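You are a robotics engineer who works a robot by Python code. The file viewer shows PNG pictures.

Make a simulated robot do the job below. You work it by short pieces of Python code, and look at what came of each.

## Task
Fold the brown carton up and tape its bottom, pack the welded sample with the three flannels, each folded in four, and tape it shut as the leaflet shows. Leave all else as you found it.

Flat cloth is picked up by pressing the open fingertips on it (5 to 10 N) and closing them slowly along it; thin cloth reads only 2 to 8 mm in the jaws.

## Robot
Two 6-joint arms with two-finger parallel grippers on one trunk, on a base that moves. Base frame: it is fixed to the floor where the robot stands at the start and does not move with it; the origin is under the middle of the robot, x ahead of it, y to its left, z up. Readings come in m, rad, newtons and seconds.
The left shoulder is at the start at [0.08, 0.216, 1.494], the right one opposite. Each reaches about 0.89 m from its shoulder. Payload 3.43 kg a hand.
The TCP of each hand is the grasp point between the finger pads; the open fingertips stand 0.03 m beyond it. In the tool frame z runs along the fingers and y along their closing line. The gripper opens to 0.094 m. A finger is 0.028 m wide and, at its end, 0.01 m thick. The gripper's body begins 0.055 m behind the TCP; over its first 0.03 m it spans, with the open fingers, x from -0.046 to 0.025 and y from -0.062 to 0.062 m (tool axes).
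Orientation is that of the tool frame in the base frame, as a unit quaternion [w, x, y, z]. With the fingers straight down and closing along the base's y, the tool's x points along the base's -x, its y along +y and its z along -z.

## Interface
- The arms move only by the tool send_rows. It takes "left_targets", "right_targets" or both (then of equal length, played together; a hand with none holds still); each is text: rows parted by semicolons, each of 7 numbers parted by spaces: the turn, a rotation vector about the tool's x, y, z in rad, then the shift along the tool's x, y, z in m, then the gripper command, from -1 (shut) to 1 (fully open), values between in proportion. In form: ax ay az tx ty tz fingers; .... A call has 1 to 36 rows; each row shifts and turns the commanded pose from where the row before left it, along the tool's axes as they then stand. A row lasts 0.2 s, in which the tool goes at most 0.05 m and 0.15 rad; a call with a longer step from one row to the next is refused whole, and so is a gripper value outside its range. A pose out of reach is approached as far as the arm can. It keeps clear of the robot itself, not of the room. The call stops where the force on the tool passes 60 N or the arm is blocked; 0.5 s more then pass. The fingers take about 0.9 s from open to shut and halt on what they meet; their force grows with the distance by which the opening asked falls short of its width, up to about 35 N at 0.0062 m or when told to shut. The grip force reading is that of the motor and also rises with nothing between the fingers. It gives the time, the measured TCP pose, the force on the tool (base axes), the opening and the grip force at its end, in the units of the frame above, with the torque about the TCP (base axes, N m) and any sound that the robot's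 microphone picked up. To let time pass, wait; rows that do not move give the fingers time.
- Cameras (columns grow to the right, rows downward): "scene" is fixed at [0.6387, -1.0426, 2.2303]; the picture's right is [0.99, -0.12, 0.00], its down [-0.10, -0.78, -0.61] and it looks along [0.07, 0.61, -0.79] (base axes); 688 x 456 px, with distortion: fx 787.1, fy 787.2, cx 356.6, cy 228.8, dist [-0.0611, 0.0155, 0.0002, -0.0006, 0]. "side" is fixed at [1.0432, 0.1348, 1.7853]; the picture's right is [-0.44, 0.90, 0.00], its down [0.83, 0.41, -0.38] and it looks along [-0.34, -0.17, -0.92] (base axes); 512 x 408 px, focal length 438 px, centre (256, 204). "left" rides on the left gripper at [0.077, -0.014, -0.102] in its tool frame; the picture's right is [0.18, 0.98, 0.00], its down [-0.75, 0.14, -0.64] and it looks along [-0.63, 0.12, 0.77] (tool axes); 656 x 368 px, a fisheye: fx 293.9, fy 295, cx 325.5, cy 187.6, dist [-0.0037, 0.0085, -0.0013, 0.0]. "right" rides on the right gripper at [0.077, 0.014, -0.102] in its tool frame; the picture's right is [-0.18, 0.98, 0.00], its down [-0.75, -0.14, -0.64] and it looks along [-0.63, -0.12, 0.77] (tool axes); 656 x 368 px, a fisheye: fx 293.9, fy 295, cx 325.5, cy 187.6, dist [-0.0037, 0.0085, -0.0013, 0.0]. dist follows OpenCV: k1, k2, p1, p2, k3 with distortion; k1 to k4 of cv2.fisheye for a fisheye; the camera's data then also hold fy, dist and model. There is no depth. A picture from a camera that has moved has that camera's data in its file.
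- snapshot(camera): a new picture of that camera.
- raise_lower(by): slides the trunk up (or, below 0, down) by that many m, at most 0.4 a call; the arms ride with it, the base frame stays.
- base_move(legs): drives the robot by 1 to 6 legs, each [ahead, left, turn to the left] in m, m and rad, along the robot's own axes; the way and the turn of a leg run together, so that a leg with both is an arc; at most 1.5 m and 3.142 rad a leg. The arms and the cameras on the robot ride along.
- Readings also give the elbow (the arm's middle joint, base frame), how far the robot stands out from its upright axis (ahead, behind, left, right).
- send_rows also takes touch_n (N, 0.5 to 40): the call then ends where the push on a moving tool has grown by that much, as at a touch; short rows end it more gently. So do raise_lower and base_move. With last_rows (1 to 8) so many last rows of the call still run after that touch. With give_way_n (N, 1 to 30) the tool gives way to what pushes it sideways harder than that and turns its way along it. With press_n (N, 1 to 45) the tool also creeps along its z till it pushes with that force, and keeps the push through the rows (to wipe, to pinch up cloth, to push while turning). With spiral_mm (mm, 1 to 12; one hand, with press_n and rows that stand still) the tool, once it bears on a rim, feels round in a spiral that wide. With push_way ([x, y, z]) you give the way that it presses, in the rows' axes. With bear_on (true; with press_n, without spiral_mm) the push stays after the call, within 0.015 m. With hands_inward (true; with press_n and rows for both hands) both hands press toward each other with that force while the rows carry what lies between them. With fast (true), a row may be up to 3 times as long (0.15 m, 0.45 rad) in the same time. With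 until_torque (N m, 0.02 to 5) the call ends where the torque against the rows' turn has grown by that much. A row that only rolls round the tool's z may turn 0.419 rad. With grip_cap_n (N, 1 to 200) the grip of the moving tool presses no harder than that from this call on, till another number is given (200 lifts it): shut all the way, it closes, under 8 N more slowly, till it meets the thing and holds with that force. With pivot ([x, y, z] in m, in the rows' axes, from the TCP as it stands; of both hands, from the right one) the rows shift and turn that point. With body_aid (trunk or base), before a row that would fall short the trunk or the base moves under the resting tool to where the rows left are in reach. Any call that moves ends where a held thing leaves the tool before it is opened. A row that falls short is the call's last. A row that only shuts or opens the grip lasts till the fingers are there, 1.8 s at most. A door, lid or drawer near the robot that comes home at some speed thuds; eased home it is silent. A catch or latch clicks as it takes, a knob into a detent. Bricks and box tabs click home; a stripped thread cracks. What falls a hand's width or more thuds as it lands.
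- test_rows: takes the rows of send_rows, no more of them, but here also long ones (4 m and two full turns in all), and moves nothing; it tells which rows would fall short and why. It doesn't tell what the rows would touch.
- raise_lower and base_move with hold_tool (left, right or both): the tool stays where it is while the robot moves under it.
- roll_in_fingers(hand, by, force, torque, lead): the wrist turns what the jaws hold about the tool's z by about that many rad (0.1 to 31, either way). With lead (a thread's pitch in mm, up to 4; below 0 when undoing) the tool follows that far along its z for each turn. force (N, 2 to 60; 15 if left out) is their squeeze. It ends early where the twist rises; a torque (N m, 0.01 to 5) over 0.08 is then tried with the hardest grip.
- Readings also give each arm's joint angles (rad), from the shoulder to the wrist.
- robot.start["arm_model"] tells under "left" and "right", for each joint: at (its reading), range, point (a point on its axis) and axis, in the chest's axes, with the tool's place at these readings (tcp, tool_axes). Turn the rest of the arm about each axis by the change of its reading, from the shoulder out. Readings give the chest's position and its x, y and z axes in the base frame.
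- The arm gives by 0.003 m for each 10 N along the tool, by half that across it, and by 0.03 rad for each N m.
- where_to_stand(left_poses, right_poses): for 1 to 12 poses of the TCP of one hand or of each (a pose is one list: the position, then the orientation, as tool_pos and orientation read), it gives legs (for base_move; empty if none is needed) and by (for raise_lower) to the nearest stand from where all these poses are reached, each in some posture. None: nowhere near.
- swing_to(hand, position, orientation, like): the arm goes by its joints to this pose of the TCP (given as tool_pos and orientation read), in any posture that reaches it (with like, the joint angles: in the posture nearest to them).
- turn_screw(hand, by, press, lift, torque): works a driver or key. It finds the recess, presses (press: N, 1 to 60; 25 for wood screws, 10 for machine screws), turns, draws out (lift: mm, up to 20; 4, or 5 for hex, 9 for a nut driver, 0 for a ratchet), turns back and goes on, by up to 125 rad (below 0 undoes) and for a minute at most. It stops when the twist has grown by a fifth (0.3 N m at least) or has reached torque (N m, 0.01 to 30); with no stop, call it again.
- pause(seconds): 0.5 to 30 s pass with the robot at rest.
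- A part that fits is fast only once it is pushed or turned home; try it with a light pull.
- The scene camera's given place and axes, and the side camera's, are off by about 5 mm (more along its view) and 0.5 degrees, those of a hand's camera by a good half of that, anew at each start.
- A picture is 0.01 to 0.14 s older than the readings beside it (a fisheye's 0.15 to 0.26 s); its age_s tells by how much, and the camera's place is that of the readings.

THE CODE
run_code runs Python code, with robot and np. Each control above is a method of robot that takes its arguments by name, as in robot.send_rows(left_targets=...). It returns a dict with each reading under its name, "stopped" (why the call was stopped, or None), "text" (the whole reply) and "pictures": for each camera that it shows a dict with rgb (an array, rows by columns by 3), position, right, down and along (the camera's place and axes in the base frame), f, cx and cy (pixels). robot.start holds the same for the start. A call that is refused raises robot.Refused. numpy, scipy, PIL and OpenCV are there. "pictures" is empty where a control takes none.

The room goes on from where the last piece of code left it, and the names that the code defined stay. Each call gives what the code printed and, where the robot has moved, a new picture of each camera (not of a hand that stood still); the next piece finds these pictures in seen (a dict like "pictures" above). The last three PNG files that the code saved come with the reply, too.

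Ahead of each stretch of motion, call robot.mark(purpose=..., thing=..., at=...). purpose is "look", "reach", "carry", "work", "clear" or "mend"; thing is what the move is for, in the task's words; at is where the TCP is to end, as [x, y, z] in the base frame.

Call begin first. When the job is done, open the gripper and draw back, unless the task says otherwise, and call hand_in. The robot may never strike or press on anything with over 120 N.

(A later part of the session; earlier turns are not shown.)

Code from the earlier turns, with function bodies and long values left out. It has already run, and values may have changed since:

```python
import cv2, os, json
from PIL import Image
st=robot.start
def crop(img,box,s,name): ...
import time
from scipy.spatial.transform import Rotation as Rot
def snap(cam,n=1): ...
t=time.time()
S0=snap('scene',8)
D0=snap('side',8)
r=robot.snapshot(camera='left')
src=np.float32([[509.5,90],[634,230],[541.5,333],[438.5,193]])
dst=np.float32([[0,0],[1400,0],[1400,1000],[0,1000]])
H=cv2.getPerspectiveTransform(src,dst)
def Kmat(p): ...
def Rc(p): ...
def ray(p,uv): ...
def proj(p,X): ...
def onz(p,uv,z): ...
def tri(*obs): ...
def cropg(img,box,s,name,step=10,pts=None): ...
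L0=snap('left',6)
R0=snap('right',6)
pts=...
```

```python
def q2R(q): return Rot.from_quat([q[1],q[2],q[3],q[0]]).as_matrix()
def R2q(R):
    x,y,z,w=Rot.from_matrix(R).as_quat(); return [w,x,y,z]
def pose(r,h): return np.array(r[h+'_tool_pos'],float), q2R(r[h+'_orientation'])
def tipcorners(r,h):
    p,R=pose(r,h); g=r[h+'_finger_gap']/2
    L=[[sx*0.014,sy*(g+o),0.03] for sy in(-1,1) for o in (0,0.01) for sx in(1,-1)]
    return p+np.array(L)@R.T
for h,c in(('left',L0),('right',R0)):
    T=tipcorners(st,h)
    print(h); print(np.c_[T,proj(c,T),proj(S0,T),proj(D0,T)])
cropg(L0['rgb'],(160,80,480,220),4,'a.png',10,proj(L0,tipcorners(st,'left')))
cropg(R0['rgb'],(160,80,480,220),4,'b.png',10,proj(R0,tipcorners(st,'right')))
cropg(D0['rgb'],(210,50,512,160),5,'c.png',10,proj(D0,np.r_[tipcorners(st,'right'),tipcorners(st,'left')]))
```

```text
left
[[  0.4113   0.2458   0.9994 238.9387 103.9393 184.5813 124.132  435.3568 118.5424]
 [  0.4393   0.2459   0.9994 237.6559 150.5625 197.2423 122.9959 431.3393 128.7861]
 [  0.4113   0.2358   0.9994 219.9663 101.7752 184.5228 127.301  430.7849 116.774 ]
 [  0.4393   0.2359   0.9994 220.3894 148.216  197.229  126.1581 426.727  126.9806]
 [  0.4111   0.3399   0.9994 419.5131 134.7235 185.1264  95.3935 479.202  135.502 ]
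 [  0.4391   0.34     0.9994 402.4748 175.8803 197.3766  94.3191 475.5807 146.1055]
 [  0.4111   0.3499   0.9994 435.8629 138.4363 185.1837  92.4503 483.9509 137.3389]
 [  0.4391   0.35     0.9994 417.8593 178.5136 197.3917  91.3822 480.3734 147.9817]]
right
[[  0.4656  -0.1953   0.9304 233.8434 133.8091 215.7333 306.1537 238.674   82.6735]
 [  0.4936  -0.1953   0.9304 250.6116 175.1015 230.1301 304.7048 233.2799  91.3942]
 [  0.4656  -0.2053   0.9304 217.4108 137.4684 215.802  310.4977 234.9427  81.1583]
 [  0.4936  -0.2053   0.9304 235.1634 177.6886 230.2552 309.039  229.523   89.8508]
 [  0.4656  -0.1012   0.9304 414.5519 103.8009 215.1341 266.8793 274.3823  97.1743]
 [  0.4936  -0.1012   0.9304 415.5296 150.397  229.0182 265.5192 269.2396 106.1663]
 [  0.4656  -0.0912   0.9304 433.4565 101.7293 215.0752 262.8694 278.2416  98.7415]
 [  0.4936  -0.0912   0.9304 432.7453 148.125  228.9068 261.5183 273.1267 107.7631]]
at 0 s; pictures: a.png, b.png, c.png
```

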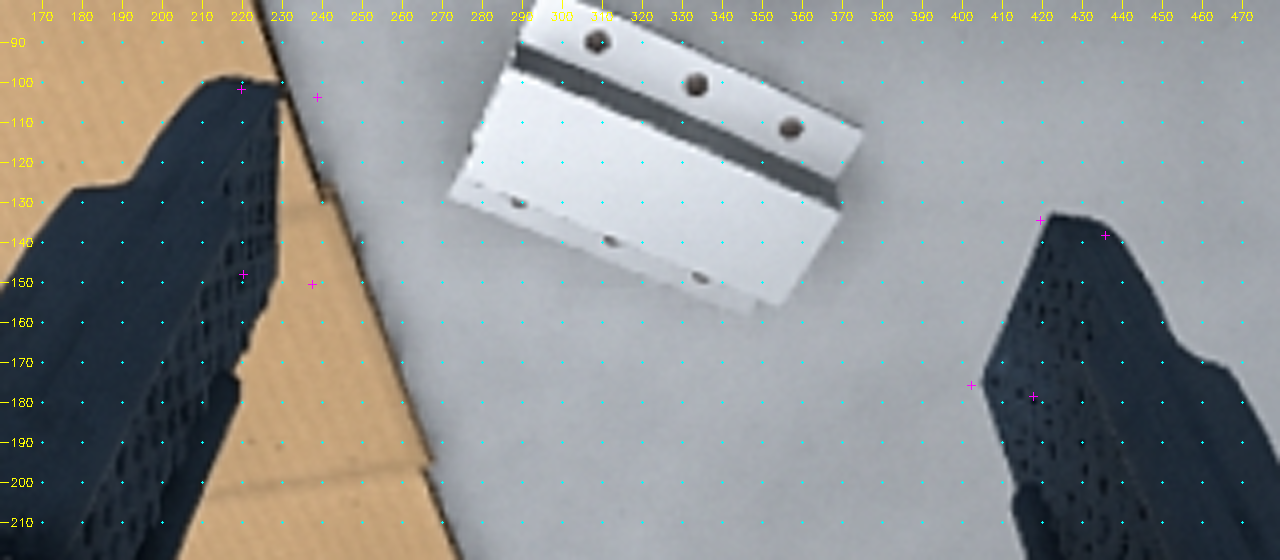

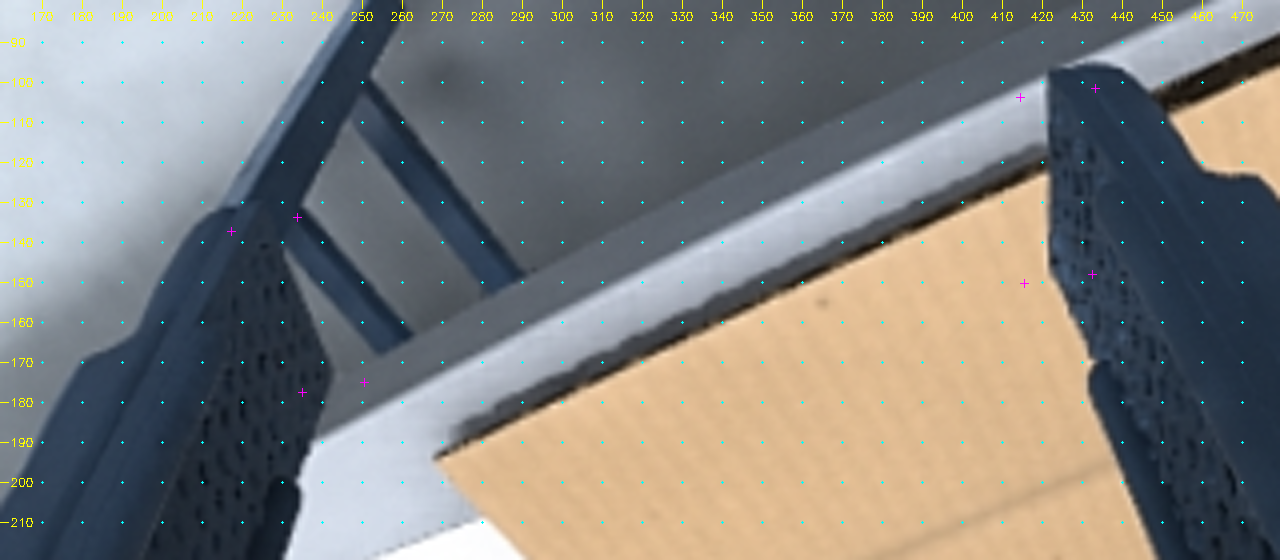

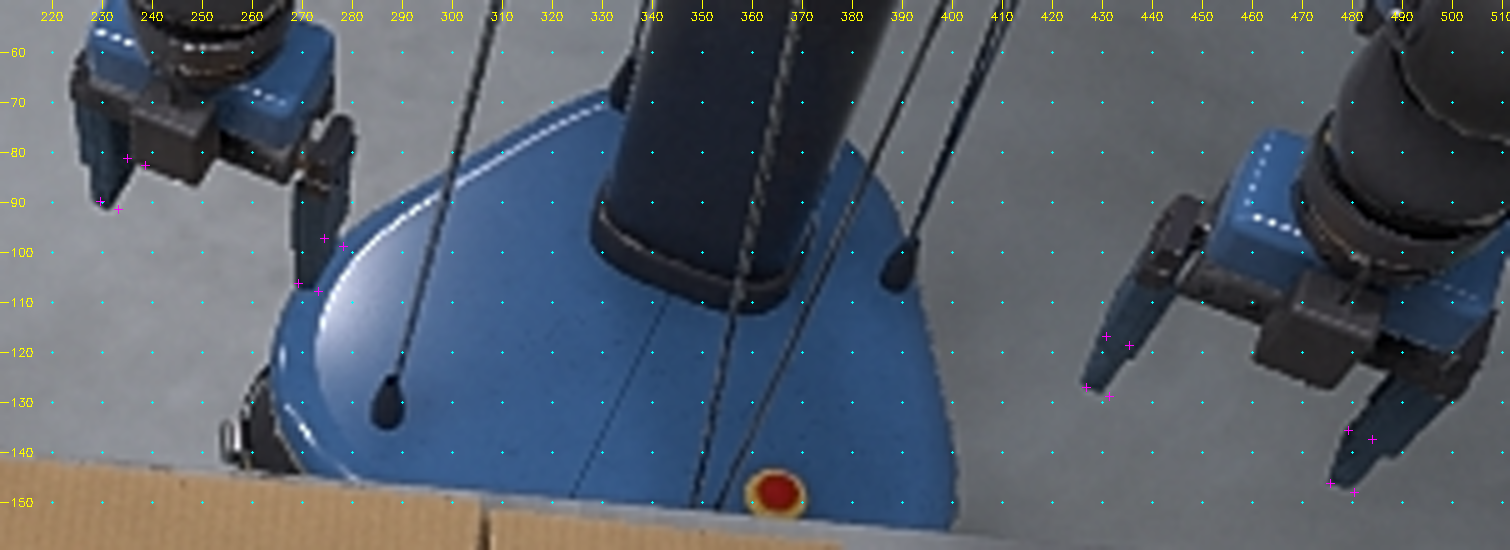

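```python
from scipy.optimize import least_squares
def adj(p,d):
    q=dict(p); R=Rc(p); R2=Rot.from_rotvec(d[:3]).as_matrix()@R
    q['right'],q['down'],q['along']=R2; q['position']=np.array(p['position'])+R.T@d[3:6]; return q
cams={'S':S0,'D':D0,'L':L0,'R':R0}
obs={'near-right':{'S':(283,335),'D':(204,141),'L':(18.5,142),'R':(268.5,193.8)},
'far-right':{'S':(407.5,281),'D':(185.5,253.5)},
'far-left':{'S':(319.5,150.7),'D':(378,271.5),'R':(610.5,203)},
'near-left':{'D':(377.5,158.5),'L':(216.5,59)},
'slot near in':{'S':(272.5,229.5),'D':(304.5,183.5),'L':(127.5,156.5),'R':(522.5,157.5)},
'slot far in':{'S':(317,212),'D':(302,225.5)},
'slot far out':{'S':(351,199),'D':(299,264)},
'slot near out':{'S':(236,244),'D':(306.5,151),'L':(99.5,101),'R':(511.5,83.5)},
'crease near R':{'S':(322.5,318.5),'D':(197,172.5),'L':(42,182)},
'crease far R':{'S':(371,296.5),'D':(190,215.5),'L':(73,224.5)},
'crease near L':{'S':(244,177.5),'D':(379,192),'L':(243,131),'R':(628,103)},
'crease far L':{'S':(284.5,162.5),'D':(379.5,233),'L':(267.5,195.5),'R':(620.5,163)},
'T white1':{'S':(330.5,406.5),'D':(132.5,143.5)},
'T white2':{'S':(449,354.5),'D':(106.5,242)},
'hole1':{'S':(240,161.3),'D':(402.3,199.3),'L':(289.3,130)},
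'hole2':{'S':(243,152.3),'D':(412.9,206.8),'L':(312.5,139.7)},
'hole3':{'S':(245.7,143.5),'D':(423.6,214.7),'L':(335,149)},
'hole4':{'S':(218.2,158.8),'L':(309,89.8)},
'hole6':{'S':(224.2,141.3),'L':(357.3,111.6)},
'T green1':{'S':(161,86),'L':(560,41.5)},
'T green2':{'S':(253,57.5),'L':(520.5,199.5)},
'T green3':{'S':(221,5.5),'L':(614,182)},
'T yel1':{'S':(265.7,52.3),'L':(517,214.5)},
}
TL=tipcorners(st,'left'); TR=tipcorners(st,'right')
def tip(h,sx,sy,o):
    p,R=pose(st,h); return p+R@np.array([sx*0.014,sy*(0.047+o),0.03])
names=list(obs)
X0=np.array([tri(*[(cams[c],uv) for c,uv in obs[n].items()])[0] for n in names])
def unpack(v): return {c:adj(cams[c],v[6*i:6*i+6]) for i,c in enumerate(cams)}
def res(v):
    C=unpack(v); zt=v[24]; o=v[25]; X=v[26:].reshape(-1,3); r=[]
    for i,c in enumerate(cams):
        s=1 if c in 'SD' else 0.6
        r+=list(v[6*i:6*i+3]/(0.006*s))+list(v[6*i+3:6*i+6]/(0.004*s))
    for n,x in zip(names,X):
        for c,uv in obs[n].items(): r+=list((proj(C[c],x)-uv)/(0.6 if c in 'SD' else 1.0))
        if n.startswith('T '): r.append((x[2]-zt-0.002)/0.001)
    known=[('L',tip('left',1,-1,o),(229.5,101),1.5),('L',tip('left',1,1,o),(422.5,133),1.5),('L',tip('left',-1,1,o),(405,175),1.5),('L',tip('left',-1,-1,o),(229,147),2.5),
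    ('R',tip('right',1,1,o),(421.8,97.5),1.5),('R',tip('right',-1,1,o),(422,147),2.5),('R',tip('right',-1,-1,o),(242.5,173),1.5),
    ('S',tip('left',1,-1,0.01),(181,122.5),1.2),('S',tip('left',-1,-1,0.01),(193.5,121.8),1.2),('S',tip('right',1,-1,.01),(212,306.3),1.2),('S',tip('right',-1,-1,.01),(226,305.3),1.2),
    ('D',tip('left',-1,-1,0.006),(428.7,127.8),0.8),('D',tip('left',-1,1,0.006),(478,147),0.8),('D',tip('right',-1,-1,0.006),(230.5,90.8),0.8),('D',tip('right',-1,1,0.006),(271,107.3),0.8)]
    for c,x,uv,s in known: r+=list((proj(C[c],x)-uv)/s)
    return np.array(r)
sol=least_squares(res,np.r_[np.zeros(24),0.826,0.003,X0.ravel()],loss='soft_l1')
v=sol.x; CORR={n:v[6*i:6*i+6] for i,n in enumerate(['scene','side','left','right'])}
print(CORR, v[24:26], np.sqrt(np.mean(sol.fun**2)))
for n,x in zip(names,v[26:].reshape(-1,3)): print(n,x)
print(sol.fun[-30:])
```

```text
{'scene': array([ 0.0038, -0.0021,  0.0001,  0.0031,  0.0029, -0.0003]), 'side': array([-0.0007, -0.0013, -0.0018,  0.0008, -0.0005,  0.0018]), 'left': array([ 0.0012, -0.0026, -0.0022,  0.001 , -0.0001,  0.0064]), 'right': array([0.0026, 0.0008, 0.0016, 0.0008, 0.0004, 0.0096])} [0.8177 0.0013] 0.5498808841308716
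near-right [ 0.5928 -0.2289  0.8309]
far-right [ 0.8667 -0.127   0.8293]
far-left [0.7143 0.2777 0.8262]
near-left [0.446  0.1792 0.8254]
slot near in [0.5891 0.0437 0.833 ]
slot far in [0.6917 0.0819 0.8332]
slot far out [0.7752 0.1131 0.8294]
slot near out [0.5053 0.0138 0.8323]
crease near R [ 0.6779 -0.2008  0.8338]
crease far R [ 0.7834 -0.161   0.8357]
crease near L [0.5309 0.2133 0.8268]
crease far L [0.628  0.2498 0.8263]
T white1 [ 0.6739 -0.3911  0.82  ]
T white2 [ 0.9219 -0.3068  0.8197]
hole1 [0.5222 0.2692 0.8239]
hole2 [0.5302 0.298  0.8244]
hole3 [0.5381 0.3269 0.8243]
hole4 [0.4692 0.284  0.8232]
hole6 [0.485  0.3418 0.8229]
T green1 [0.3212 0.5683 0.8197]
T green2 [0.5688 0.6532 0.8198]
T green3 [0.4837 0.8982 0.8196]
T yel1 [0.6035 0.6712 0.8196]
[ 0.1043 -0.5523  0.2414 -0.2517 -0.0224  0.2797  0.0608  0.7362  0.0582 -0.6389  0.1248 -0.2014  0.3437  0.1386  0.2828  0.325   0.4648 -0.0414  0.446
 -0.2924  0.8246 -0.6742 -1.2005  0.0482 -0.4361  0.364  -0.7447  0.0697 -0.625   0.1978]
at 0 s; pictures: none, as the robot has not moved
```

```python
_snap=snap
def fix(p,cam): 
    q=adj(p,CORR[cam]); q['cam']=cam; return q
def snap(cam,n=1): return fix(_snap(cam,n),cam)
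S1,D1,L1,R1=fix(S0,'scene'),fix(D0,'side'),fix(L0,'left'),fix(R0,'right')
ZT=0.819
print('edge',onz(S1,[(311.5,410),(235.5,260),(172,137),(136,70)],ZT),onz(D1,[(100,131),(200,139),(420,157.5),(500,165)],ZT),onz(L1,[(0,145),(150,60),(280,24),(450,7),(600,22)],ZT))
```

```text
edge [[ 0.6369 -0.3931  0.819 ]
 [ 0.5023 -0.0199  0.819 ]
 [ 0.3551  0.3767  0.819 ]
 [ 0.2522  0.6431  0.819 ]] [[ 0.6787 -0.4866  0.819 ]
 [ 0.5869 -0.2453  0.819 ]
 [ 0.3923  0.273   0.819 ]
 [ 0.3253  0.4575  0.819 ]] [[ 0.6167 -0.3371  0.819 ]
 [ 0.4535  0.0921  0.819 ]
 [ 0.4025  0.2428  0.819 ]
 [ 0.3429  0.409   0.819 ]
 [ 0.2627  0.6271  0.819 ]]
at 0 s; pictures: none, as the robot has not moved
```

```python
ANG=np.arctan2(0.6369-0.2522,0.6431+0.3931); print(np.degrees(ANG))
RT=Rot.from_euler('z',ANG).as_matrix()   # table frame axes in base: u (away), v (left), z
def T2B(x): return np.array(x,float)@RT.T
def B2T(x): return np.array(x,float)@RT
def top(p,z,ur,vr,res=0.001,grid=0.05,name=None,pts=None):
    us=np.arange(ur[1],ur[0],-res); vs=np.arange(vr[1],vr[0],-res)
    V,U=np.meshgrid(vs,us)
    X=T2B(np.stack([U,V,np.full_like(U,z)],-1).reshape(-1,3))
    uv=proj(p,X).reshape(U.shape+(2,)).astype(np.float32)
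    im=cv2.remap(p['rgb'],uv[...,0],uv[...,1],cv2.INTER_CUBIC)
    if grid:
        gu=np.arange(np.ceil(ur[0]/grid)*grid,ur[1],grid); gv=np.arange(np.ceil(vr[0]/grid)*grid,vr[1],grid)
        for u in gu:
            y=int(round((ur[1]-u)/res)); cv2.putText(im,'%.2f'%u,(2,y+4),0,0.38,(255,255,0),1)
            for v in gv: cv2.drawMarker(im,(int(round((vr[1]-v)/res)),y),(0,255,255),0,4,1)
        for v in gv: cv2.putText(im,'%.2f'%v,(int((vr[1]-v)/res)-15,12),0,0.38,(255,255,0),1)
    if pts is not None:
        for q in np.atleast_2d(pts): cv2.drawMarker(im,(int(round((vr[1]-q[1])/res)),int(round((ur[1]-q[0])/res))),(255,0,255),0,11,1)
    if name: Image.fromarray(im).save(name)
    return im
top(S1,ZT,(0.35,1.25),(-0.95,0.85),0.00115,0.05,'a.png')
top(D1,ZT,(0.35,1.25),(-0.95,0.85),0.00115,0.05,'b.png')
top(L1,ZT,(0.35,1.25),(-0.6,1.2),0.00115,0.05,'c.png')
for n,x in zip(names,v[26:].reshape(-1,3)): print(n,B2T(x))
```

```text
20.367966099617796
near-right [ 0.4761 -0.4209  0.8309]
far-right [ 0.7683 -0.4208  0.8293]
far-left [0.7663 0.0118 0.8262]
near-left [0.4805 0.0128 0.8254]
slot near in [ 0.5675 -0.164   0.833 ]
slot far in [ 0.677  -0.1639  0.8332]
slot far out [ 0.7661 -0.1638  0.8294]
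slot near out [ 0.4785 -0.163   0.8323]
crease near R [ 0.5657 -0.4242  0.8338]
crease far R [ 0.6784 -0.4236  0.8357]
crease near L [0.5719 0.0152 0.8268]
crease far L [0.6757 0.0156 0.8263]
T white1 [ 0.4956 -0.6012  0.82  ]
T white2 [ 0.7575 -0.6085  0.8197]
hole1 [0.5833 0.0706 0.8239]
hole2 [0.6008 0.0948 0.8244]
hole3 [0.6182 0.1192 0.8243]
hole4 [0.5387 0.1029 0.8232]
hole6 [0.5736 0.1516 0.8229]
T green1 [0.4989 0.421  0.8197]
T green2 [0.7605 0.4144 0.8198]
T green3 [0.7661 0.6737 0.8196]
T yel1 [0.7993 0.4192 0.8196]
at 0 s; pictures: a.png, b.png, c.png
```

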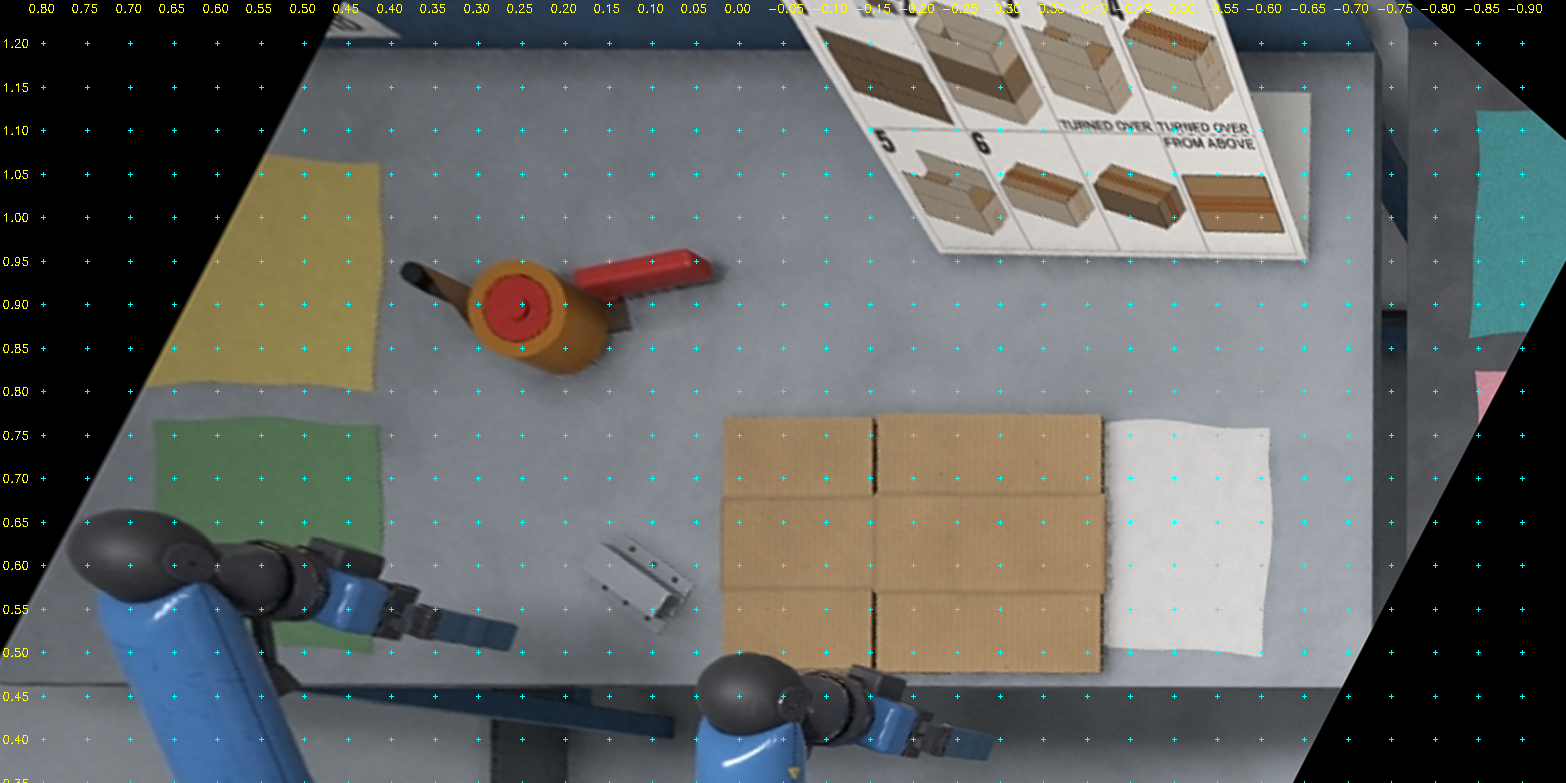

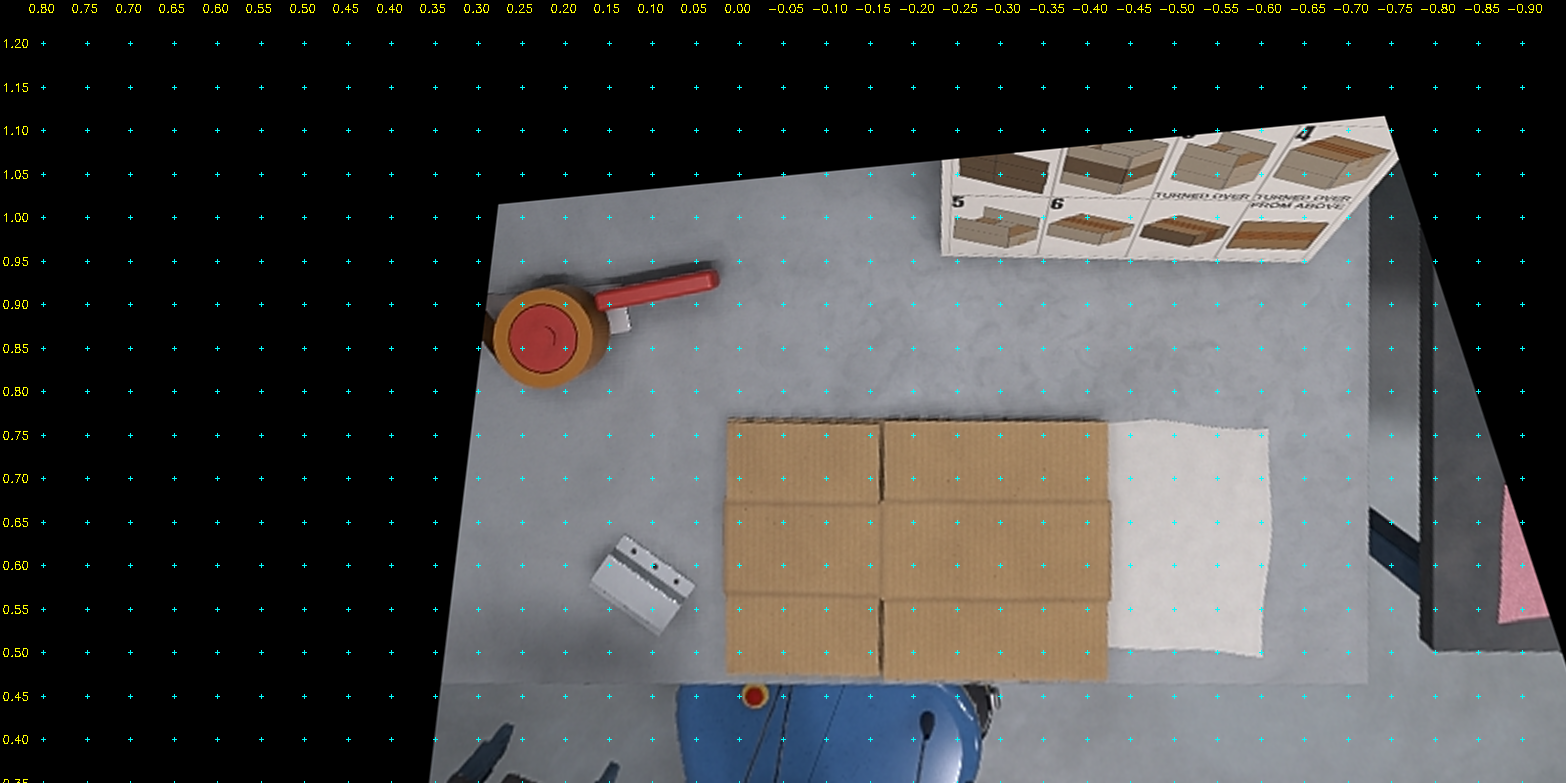

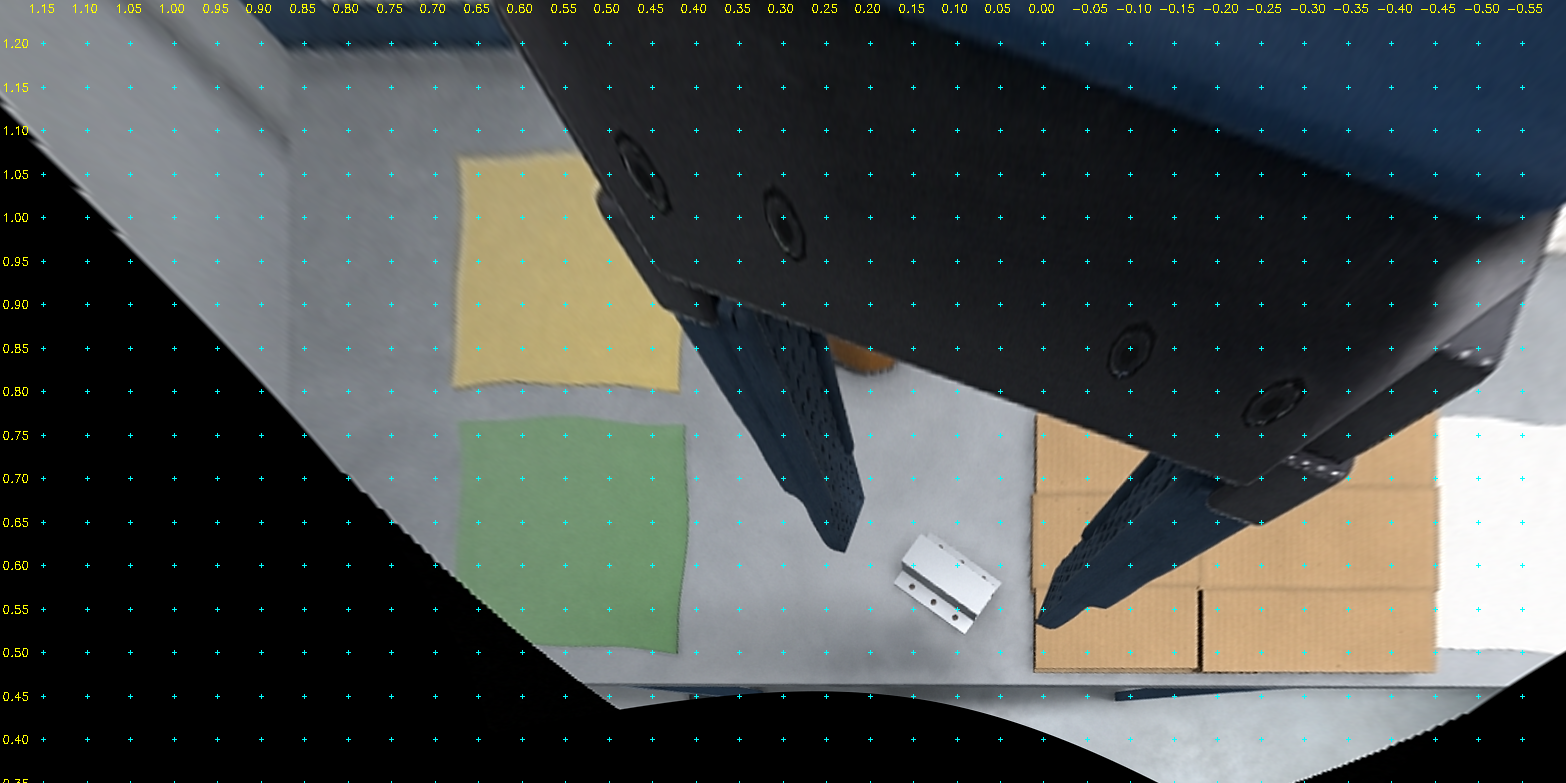

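```python
def gam(im,g=0.6): return (255*(im/255.)**g).astype(np.uint8)
cropg(gam(R0['rgb']),(440,20,630,130),8,'a.png',10)
cropg(gam(S0['rgb']),(275,270,415,345),10,'b.png',10)
cropg(gam(L0['rgb']),(190,45,300,245),6,'c.png',10)
```

```text
at 0 s; pictures: a.png, b.png, c.png
```

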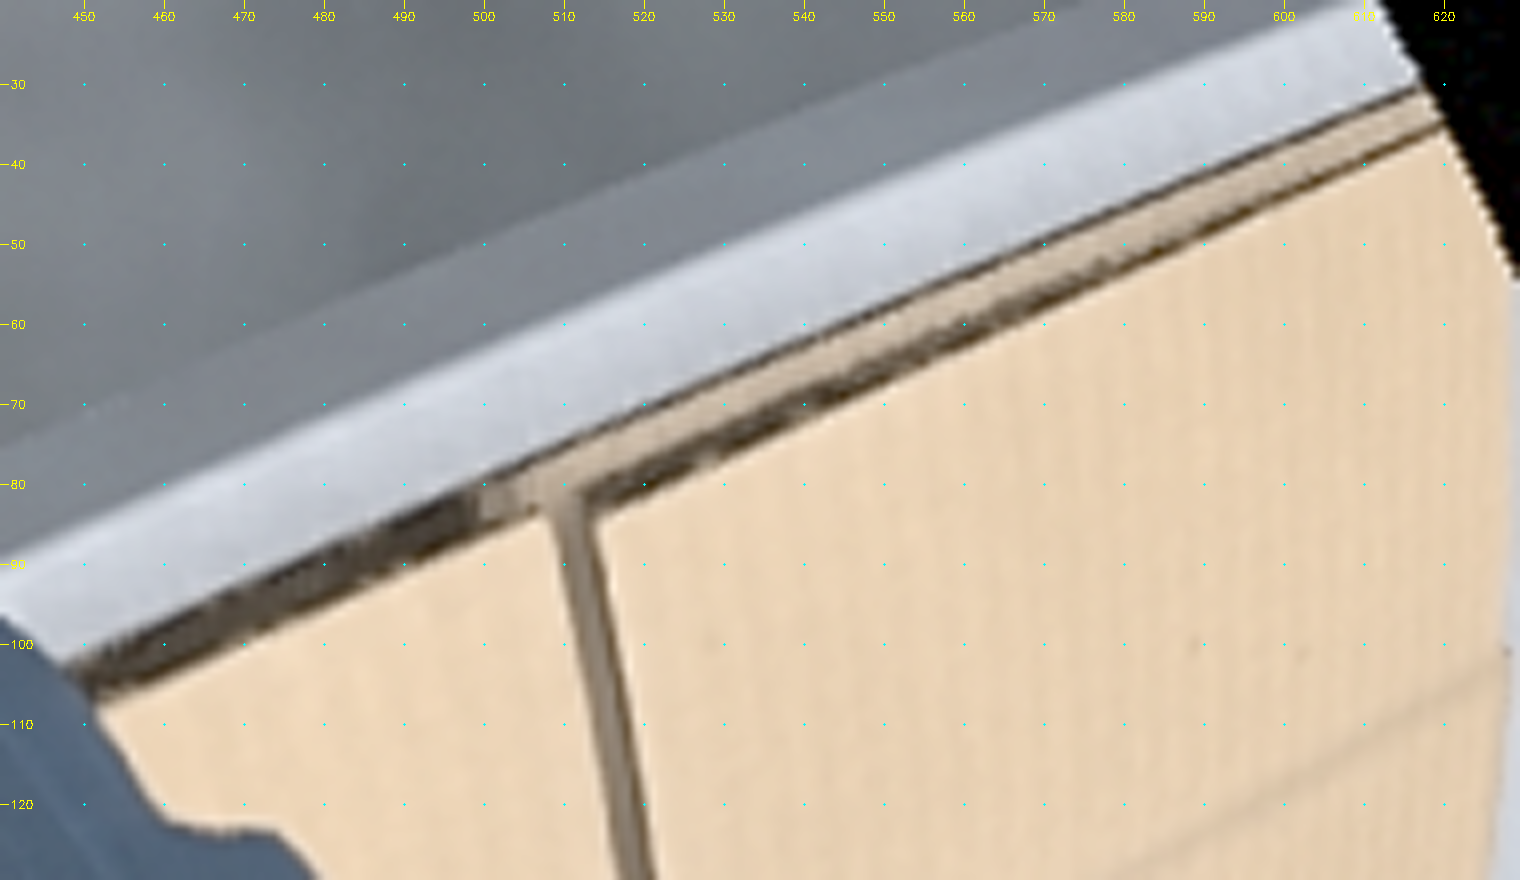

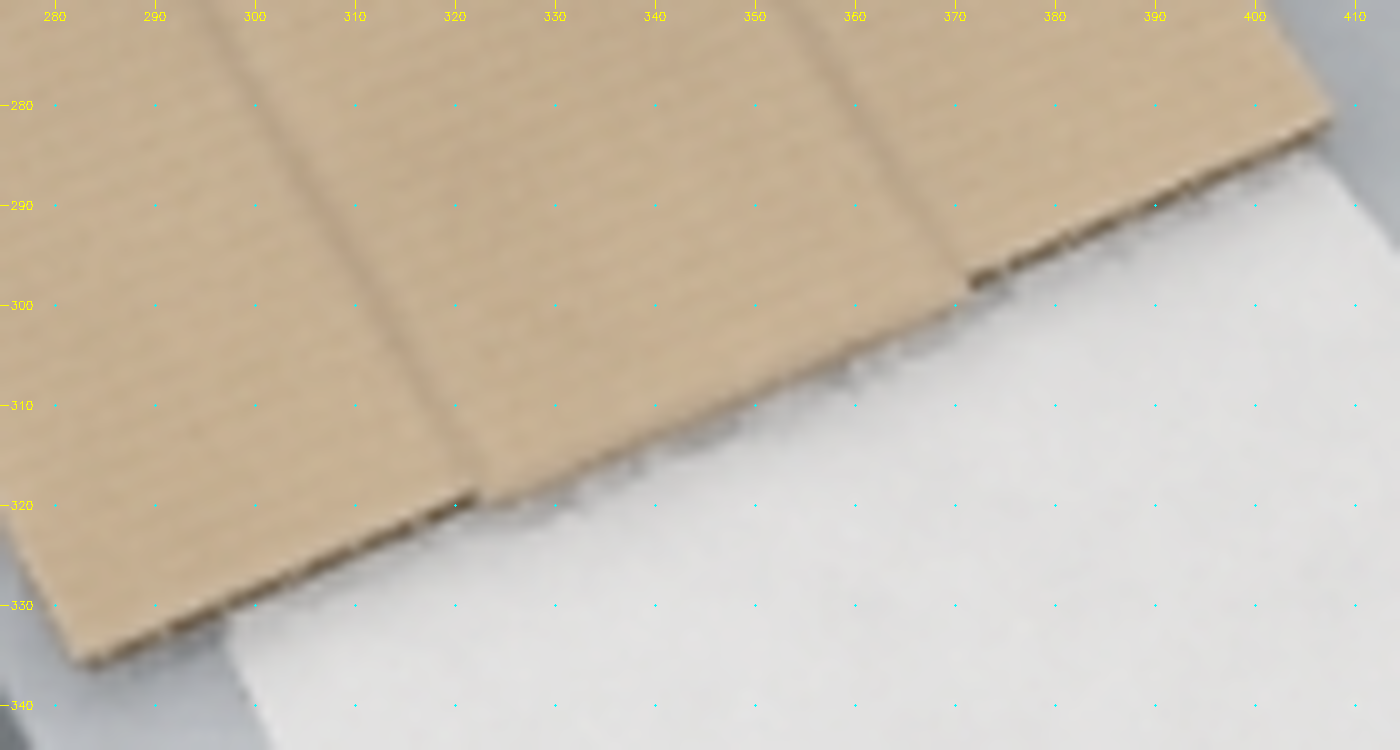

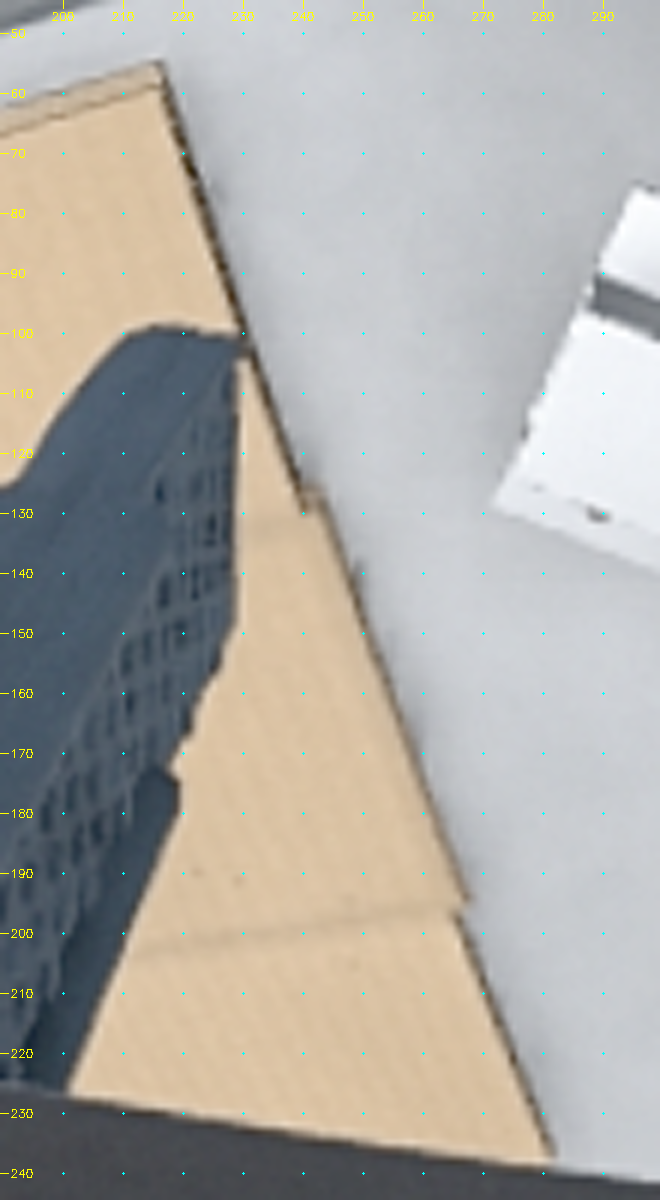

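```python
e,_=tri((S1,(110,340)),(D1,(364.5,148.3))); print('estop',e,_)
print('wire feet',tri((S1,(158,343)),(D1,(389,104))),tri((S1,(127,438)),(D1,(287,131))))
print('base outline',onz(S1,[(170,345),(168,400),(150,455),(140,315),(110,305),(60,325)],0.17))
print('gun hub',B2T(tri((S1,(323,77)),(D1,(478.5,325.7)))[0]))
print('handle end top',B2T(tri((S1,(375.5,116.8)),(D1,(389.5,345)))[0]))
print('plate corner',B2T(tri((S1,(337.5,110)),(D1,(431,326)))[0]))
print('roller top',B2T(onz(S1,(317.5,46.5),0.879)),B2T(onz(S1,(317.5,46.5),0.875)))
print('leaflet top', B2T(onz(S1,(509.5,90),1.1)),B2T(onz(S1,(634,230),1.1)))
cropg(gam(S0['rgb']),(0,120,260,456),3.3,'a.png',20)
cropg(gam(L0['rgb'],0.7),(0,200,140,368),7,'b.png',20)
cropg(gam(R0['rgb'],0.7),(0,200,160,368),7,'c.png',20)
```

```text
estop [0.0829 0.1413 0.2729] [0.0015, 0.0015]
wire feet (array([0.1852, 0.0735, 0.5412]), [0.13, 0.13]) (array([ 0.1476, -0.1646,  0.278 ]), [0.001, 0.001])
base outline [[ 0.2348  0.1644  0.17  ]
 [ 0.2323 -0.0144  0.17  ]
 [ 0.1862 -0.1731  0.17  ]
 [ 0.1411  0.2803  0.17  ]
 [ 0.0469  0.3277  0.17  ]
 [-0.1011  0.2731  0.17  ]]
gun hub [0.8704 0.2005 0.8729]
handle end top [0.9258 0.0228 0.8616]
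plate corner [0.8725 0.1243 0.8208]
roller top [0.9072 0.309  0.879 ] [0.9092 0.3135 0.875 ]
leaflet top [ 1.0965 -0.2507  1.1   ] [ 1.0886 -0.6657  1.1   ]
at 0 s; pictures: a.png, b.png, c.png
```

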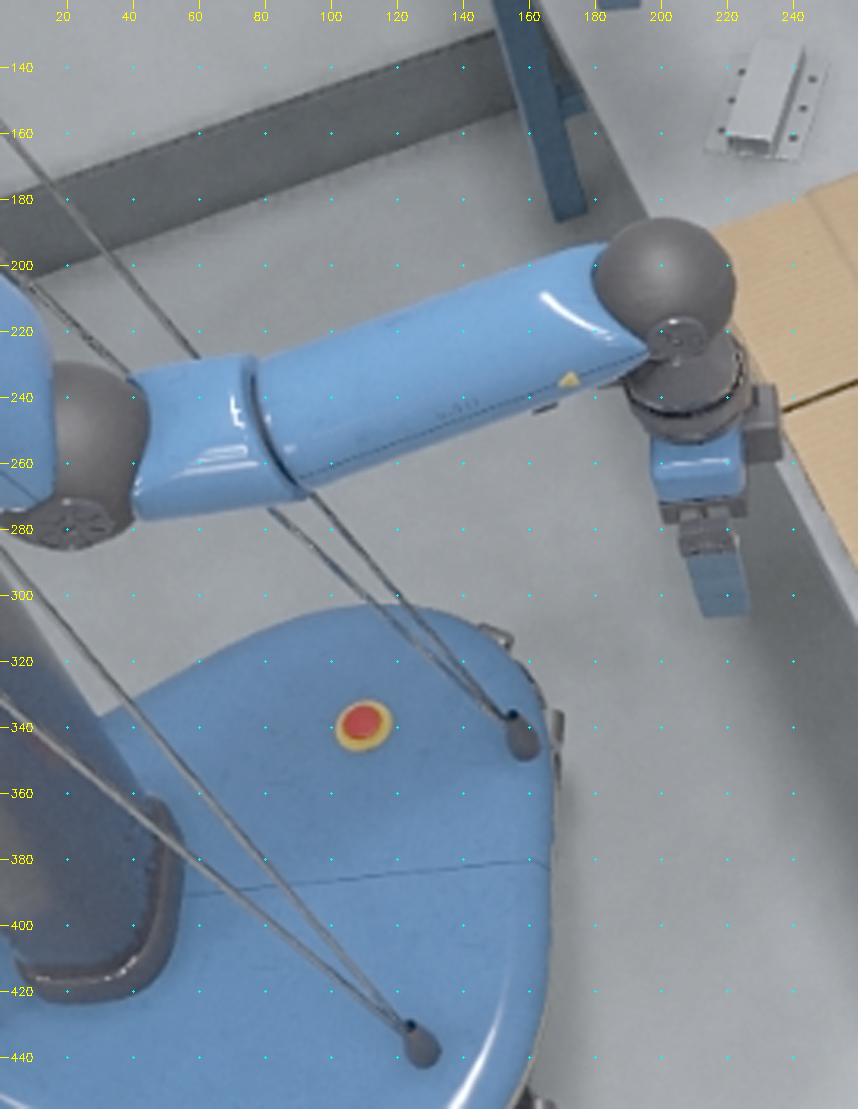

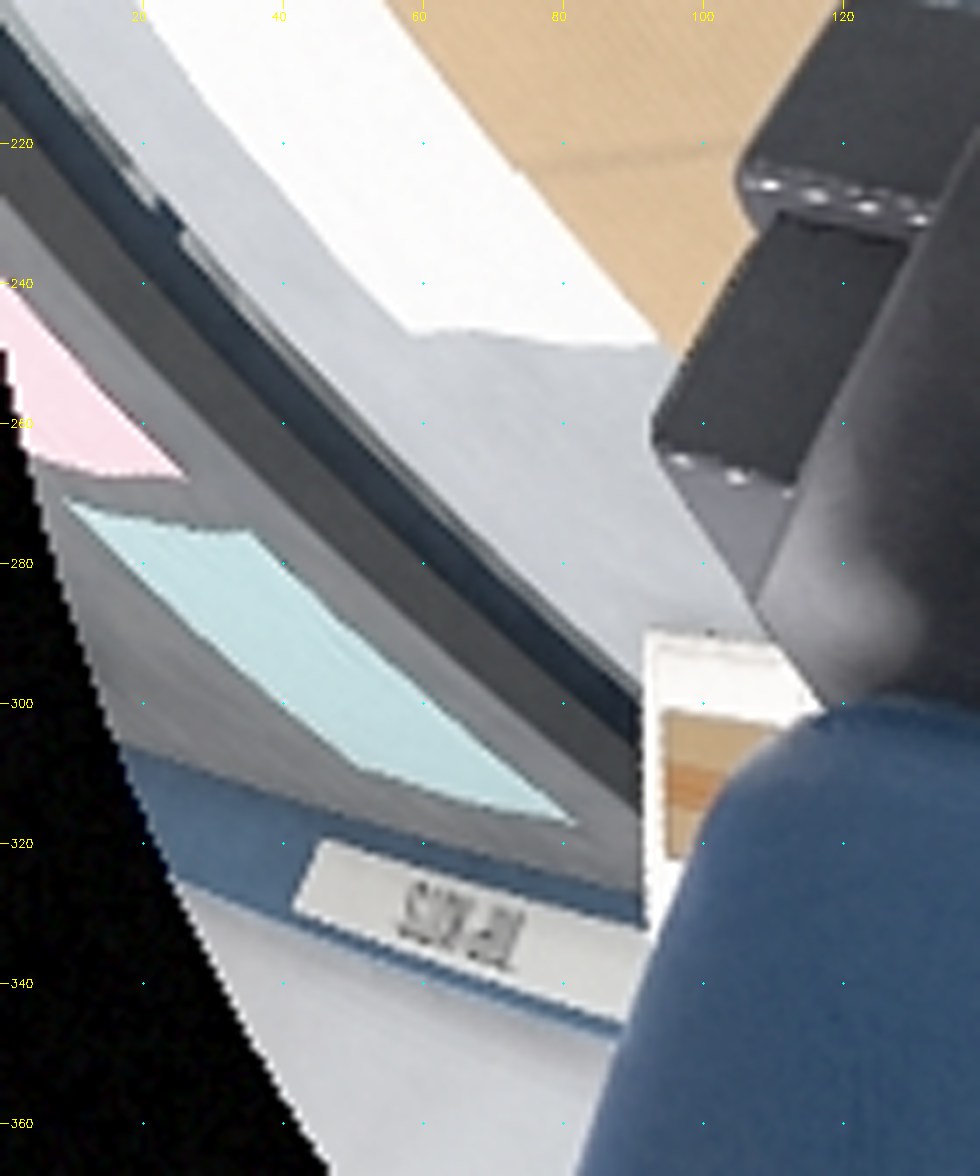

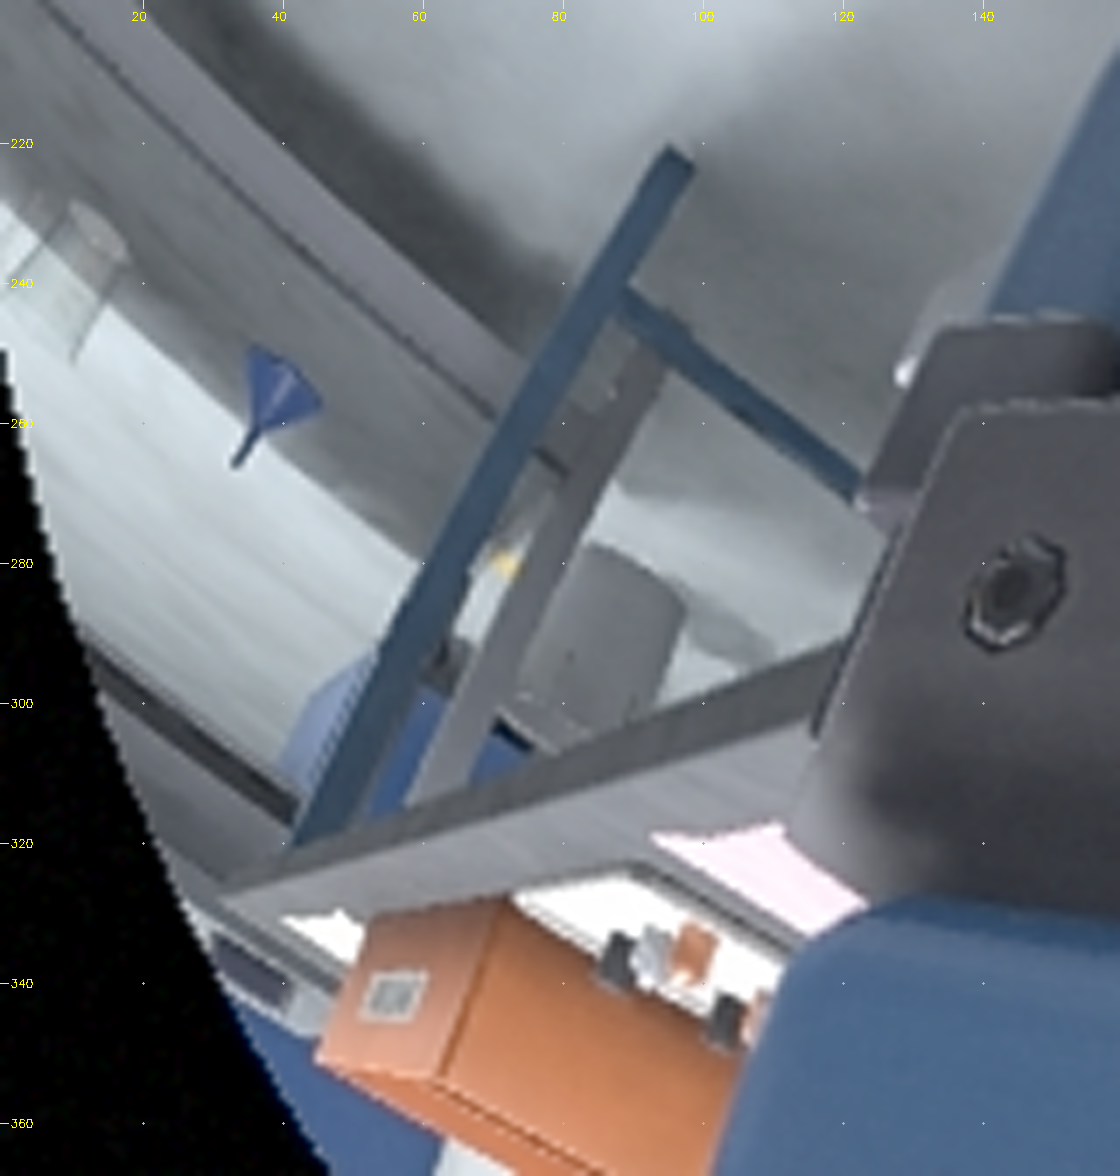

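```python
print('wall',B2T(onz(S1,[(10,203),(150,152)],0.0)),'leg',B2T(onz(S1,(172,186),0.0)),'right leg',B2T(onz(R1,(258,77),0.0)))
AM=st['arm_model']
JI=[0,1,3,4,5,6]
def rotv(a,t):
    a=np.asarray(a,float); a=a/np.linalg.norm(a); K=np.array([[0,-a[2],a[1]],[a[2],0,-a[0]],[-a[1],a[0],0]])
    return np.eye(3)+np.sin(t)*K+(1-np.cos(t))*K@K
def fk(h,q):
    m=AM[h]; R=np.eye(3); t=np.zeros(3); P=[];A=[]
    for k,j in enumerate(JI):
        p=np.array(m['point'][j]); a=np.array(m['axis'][j])
        P.append(R@p+t); A.append(R@a)
        Rj=rotv(a,q[k]-m['at'][j]); t=t+R@(p-Rj@p); R=R@Rj
    return R@np.array(m['tcp'])+t, R@np.array(m['tool_axes']).T, np.array(P), np.array(A)
RNG={h:np.array([AM[h]['range'][j] for j in JI]) for h in AM}
def ik(h,p,R,q0,it=60):
    q=np.array(q0,float)
    for i in range(it):
        pp,RR,P,A=fk(h,q)
        e=np.r_[p-pp,0.25*Rot.from_matrix(R@RR.T).as_rotvec()]
        if np.linalg.norm(e)<1e-4: break
        J=np.vstack([np.cross(A,pp-P).T,0.25*A.T])
        dq=J.T@np.linalg.solve(J@J.T+2e-4*np.eye(6),e)
        dq*=min(1,0.4/np.abs(dq).max())
        q=np.clip(q+dq,RNG[h][:,0],RNG[h][:,1])
    return q,np.linalg.norm(e)
# state, all in the table frame
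class St: pass
Z=St(); Z.r=st; Z.cmd={}; Z.g={'left':1.0,'right':1.0}; Z.log=[]
def cur(h,r=None):
    p,R=pose(r or Z.r,h); return B2T(p),RT.T@R
def joints(h): return np.array(Z.r[h+'_joint angles'])[JI]
def chest(r=None):
    r=r or Z.r; return B2T(r['chest position']), RT.T@np.array(r['chest axes']).T
def mkchest(u,v,z,yaw=0): return np.array([u,v,z]),Rot.from_euler('z',yaw).as_matrix()
def unit(a): a=np.array(a,float); return a/np.linalg.norm(a)
def ori(z,x):
    z=unit(z); x=np.array(x,float); x=unit(x-z*(x@z)); return np.c_[x,np.cross(z,x),z]
def Rax(a,deg): return rotv({'u':[1,0,0],'v':[0,1,0],'z':[0,0,1]}[a] if isinstance(a,str) else a,np.radians(deg))
DOWN=ori([0,0,-1],[-1,0,0])
def check(h,poses,ch=None,q0=None,every=1,quiet=False):
    c,C=ch or chest(); q=joints(h) if q0 is None else q0; out=[]; worst=0; mm=9
    for i,(p,R) in enumerate([x[:2] for x in poses]):
        qn,e=ik(h,C.T@(p-c),C.T@R,q); _,_,P,_=fk(h,qn); P=P@C.T+c
        mar=np.minimum(qn-RNG[h][:,0],RNG[h][:,1]-qn).min(); worst=max(worst,e); mm=min(mm,mar)
        if not quiet and (i%every==0 or e>1e-3 or i==len(poses)-1): print(h[0],i,'p',p.round(3),'q',qn.round(2),'err %.3f mar %.2f dq %.2f'%(e,mar,np.abs(qn-q).max()),'elb',P[2].round(2),'wr',P[4].round(2))
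        q=qn; out.append(qn)
    return np.array(out),worst,mm
for h in('left','right'):
    print(cur(h)); check(h,[cur(h)])
print(chest())
```

```text
wall [[-0.0537  1.0185  0.    ]
 [ 0.4926  1.0243  0.    ]] leg [0.5113 0.8185 0.    ] right leg [ 0.5036 -0.6681  0.    ]
(array([0.5006, 0.1266, 1.0294]), array([[-0.9382,  0.3462,  0.    ],
       [ 0.3462,  0.9382,  0.    ],
       [ 0.    ,  0.    , -1.    ]]))
l 0 p [0.501 0.127 1.029] q [ 0.22  0.04  1.97  0.   -2.01 -0.22] err 0.001 mar 0.00 dq 0.00 elb [0.2  0.17 1.13] wr [0.5  0.13 1.23]
(array([ 0.398 , -0.306 ,  0.9604]), array([[-0.9375,  0.348 ,  0.    ],
       [ 0.348 ,  0.9375,  0.    ],
       [ 0.    ,  0.    , -1.    ]]))
r 0 p [ 0.398 -0.306  0.96 ] q [-0.17  0.14  1.63 -0.   -1.77  0.17] err 0.000 mar 0.24 dq 0.00 elb [ 0.08 -0.25  1.14] wr [ 0.4  -0.31  1.17]
(array([ 0.0003, -0.0001,  1.4937]), array([[ 0.9375,  0.348 ,  0.0002],
       [-0.348 ,  0.9375, -0.0001],
       [-0.0002,  0.    ,  1.    ]]))
at 0 s; pictures: none, as the robot has not moved
```

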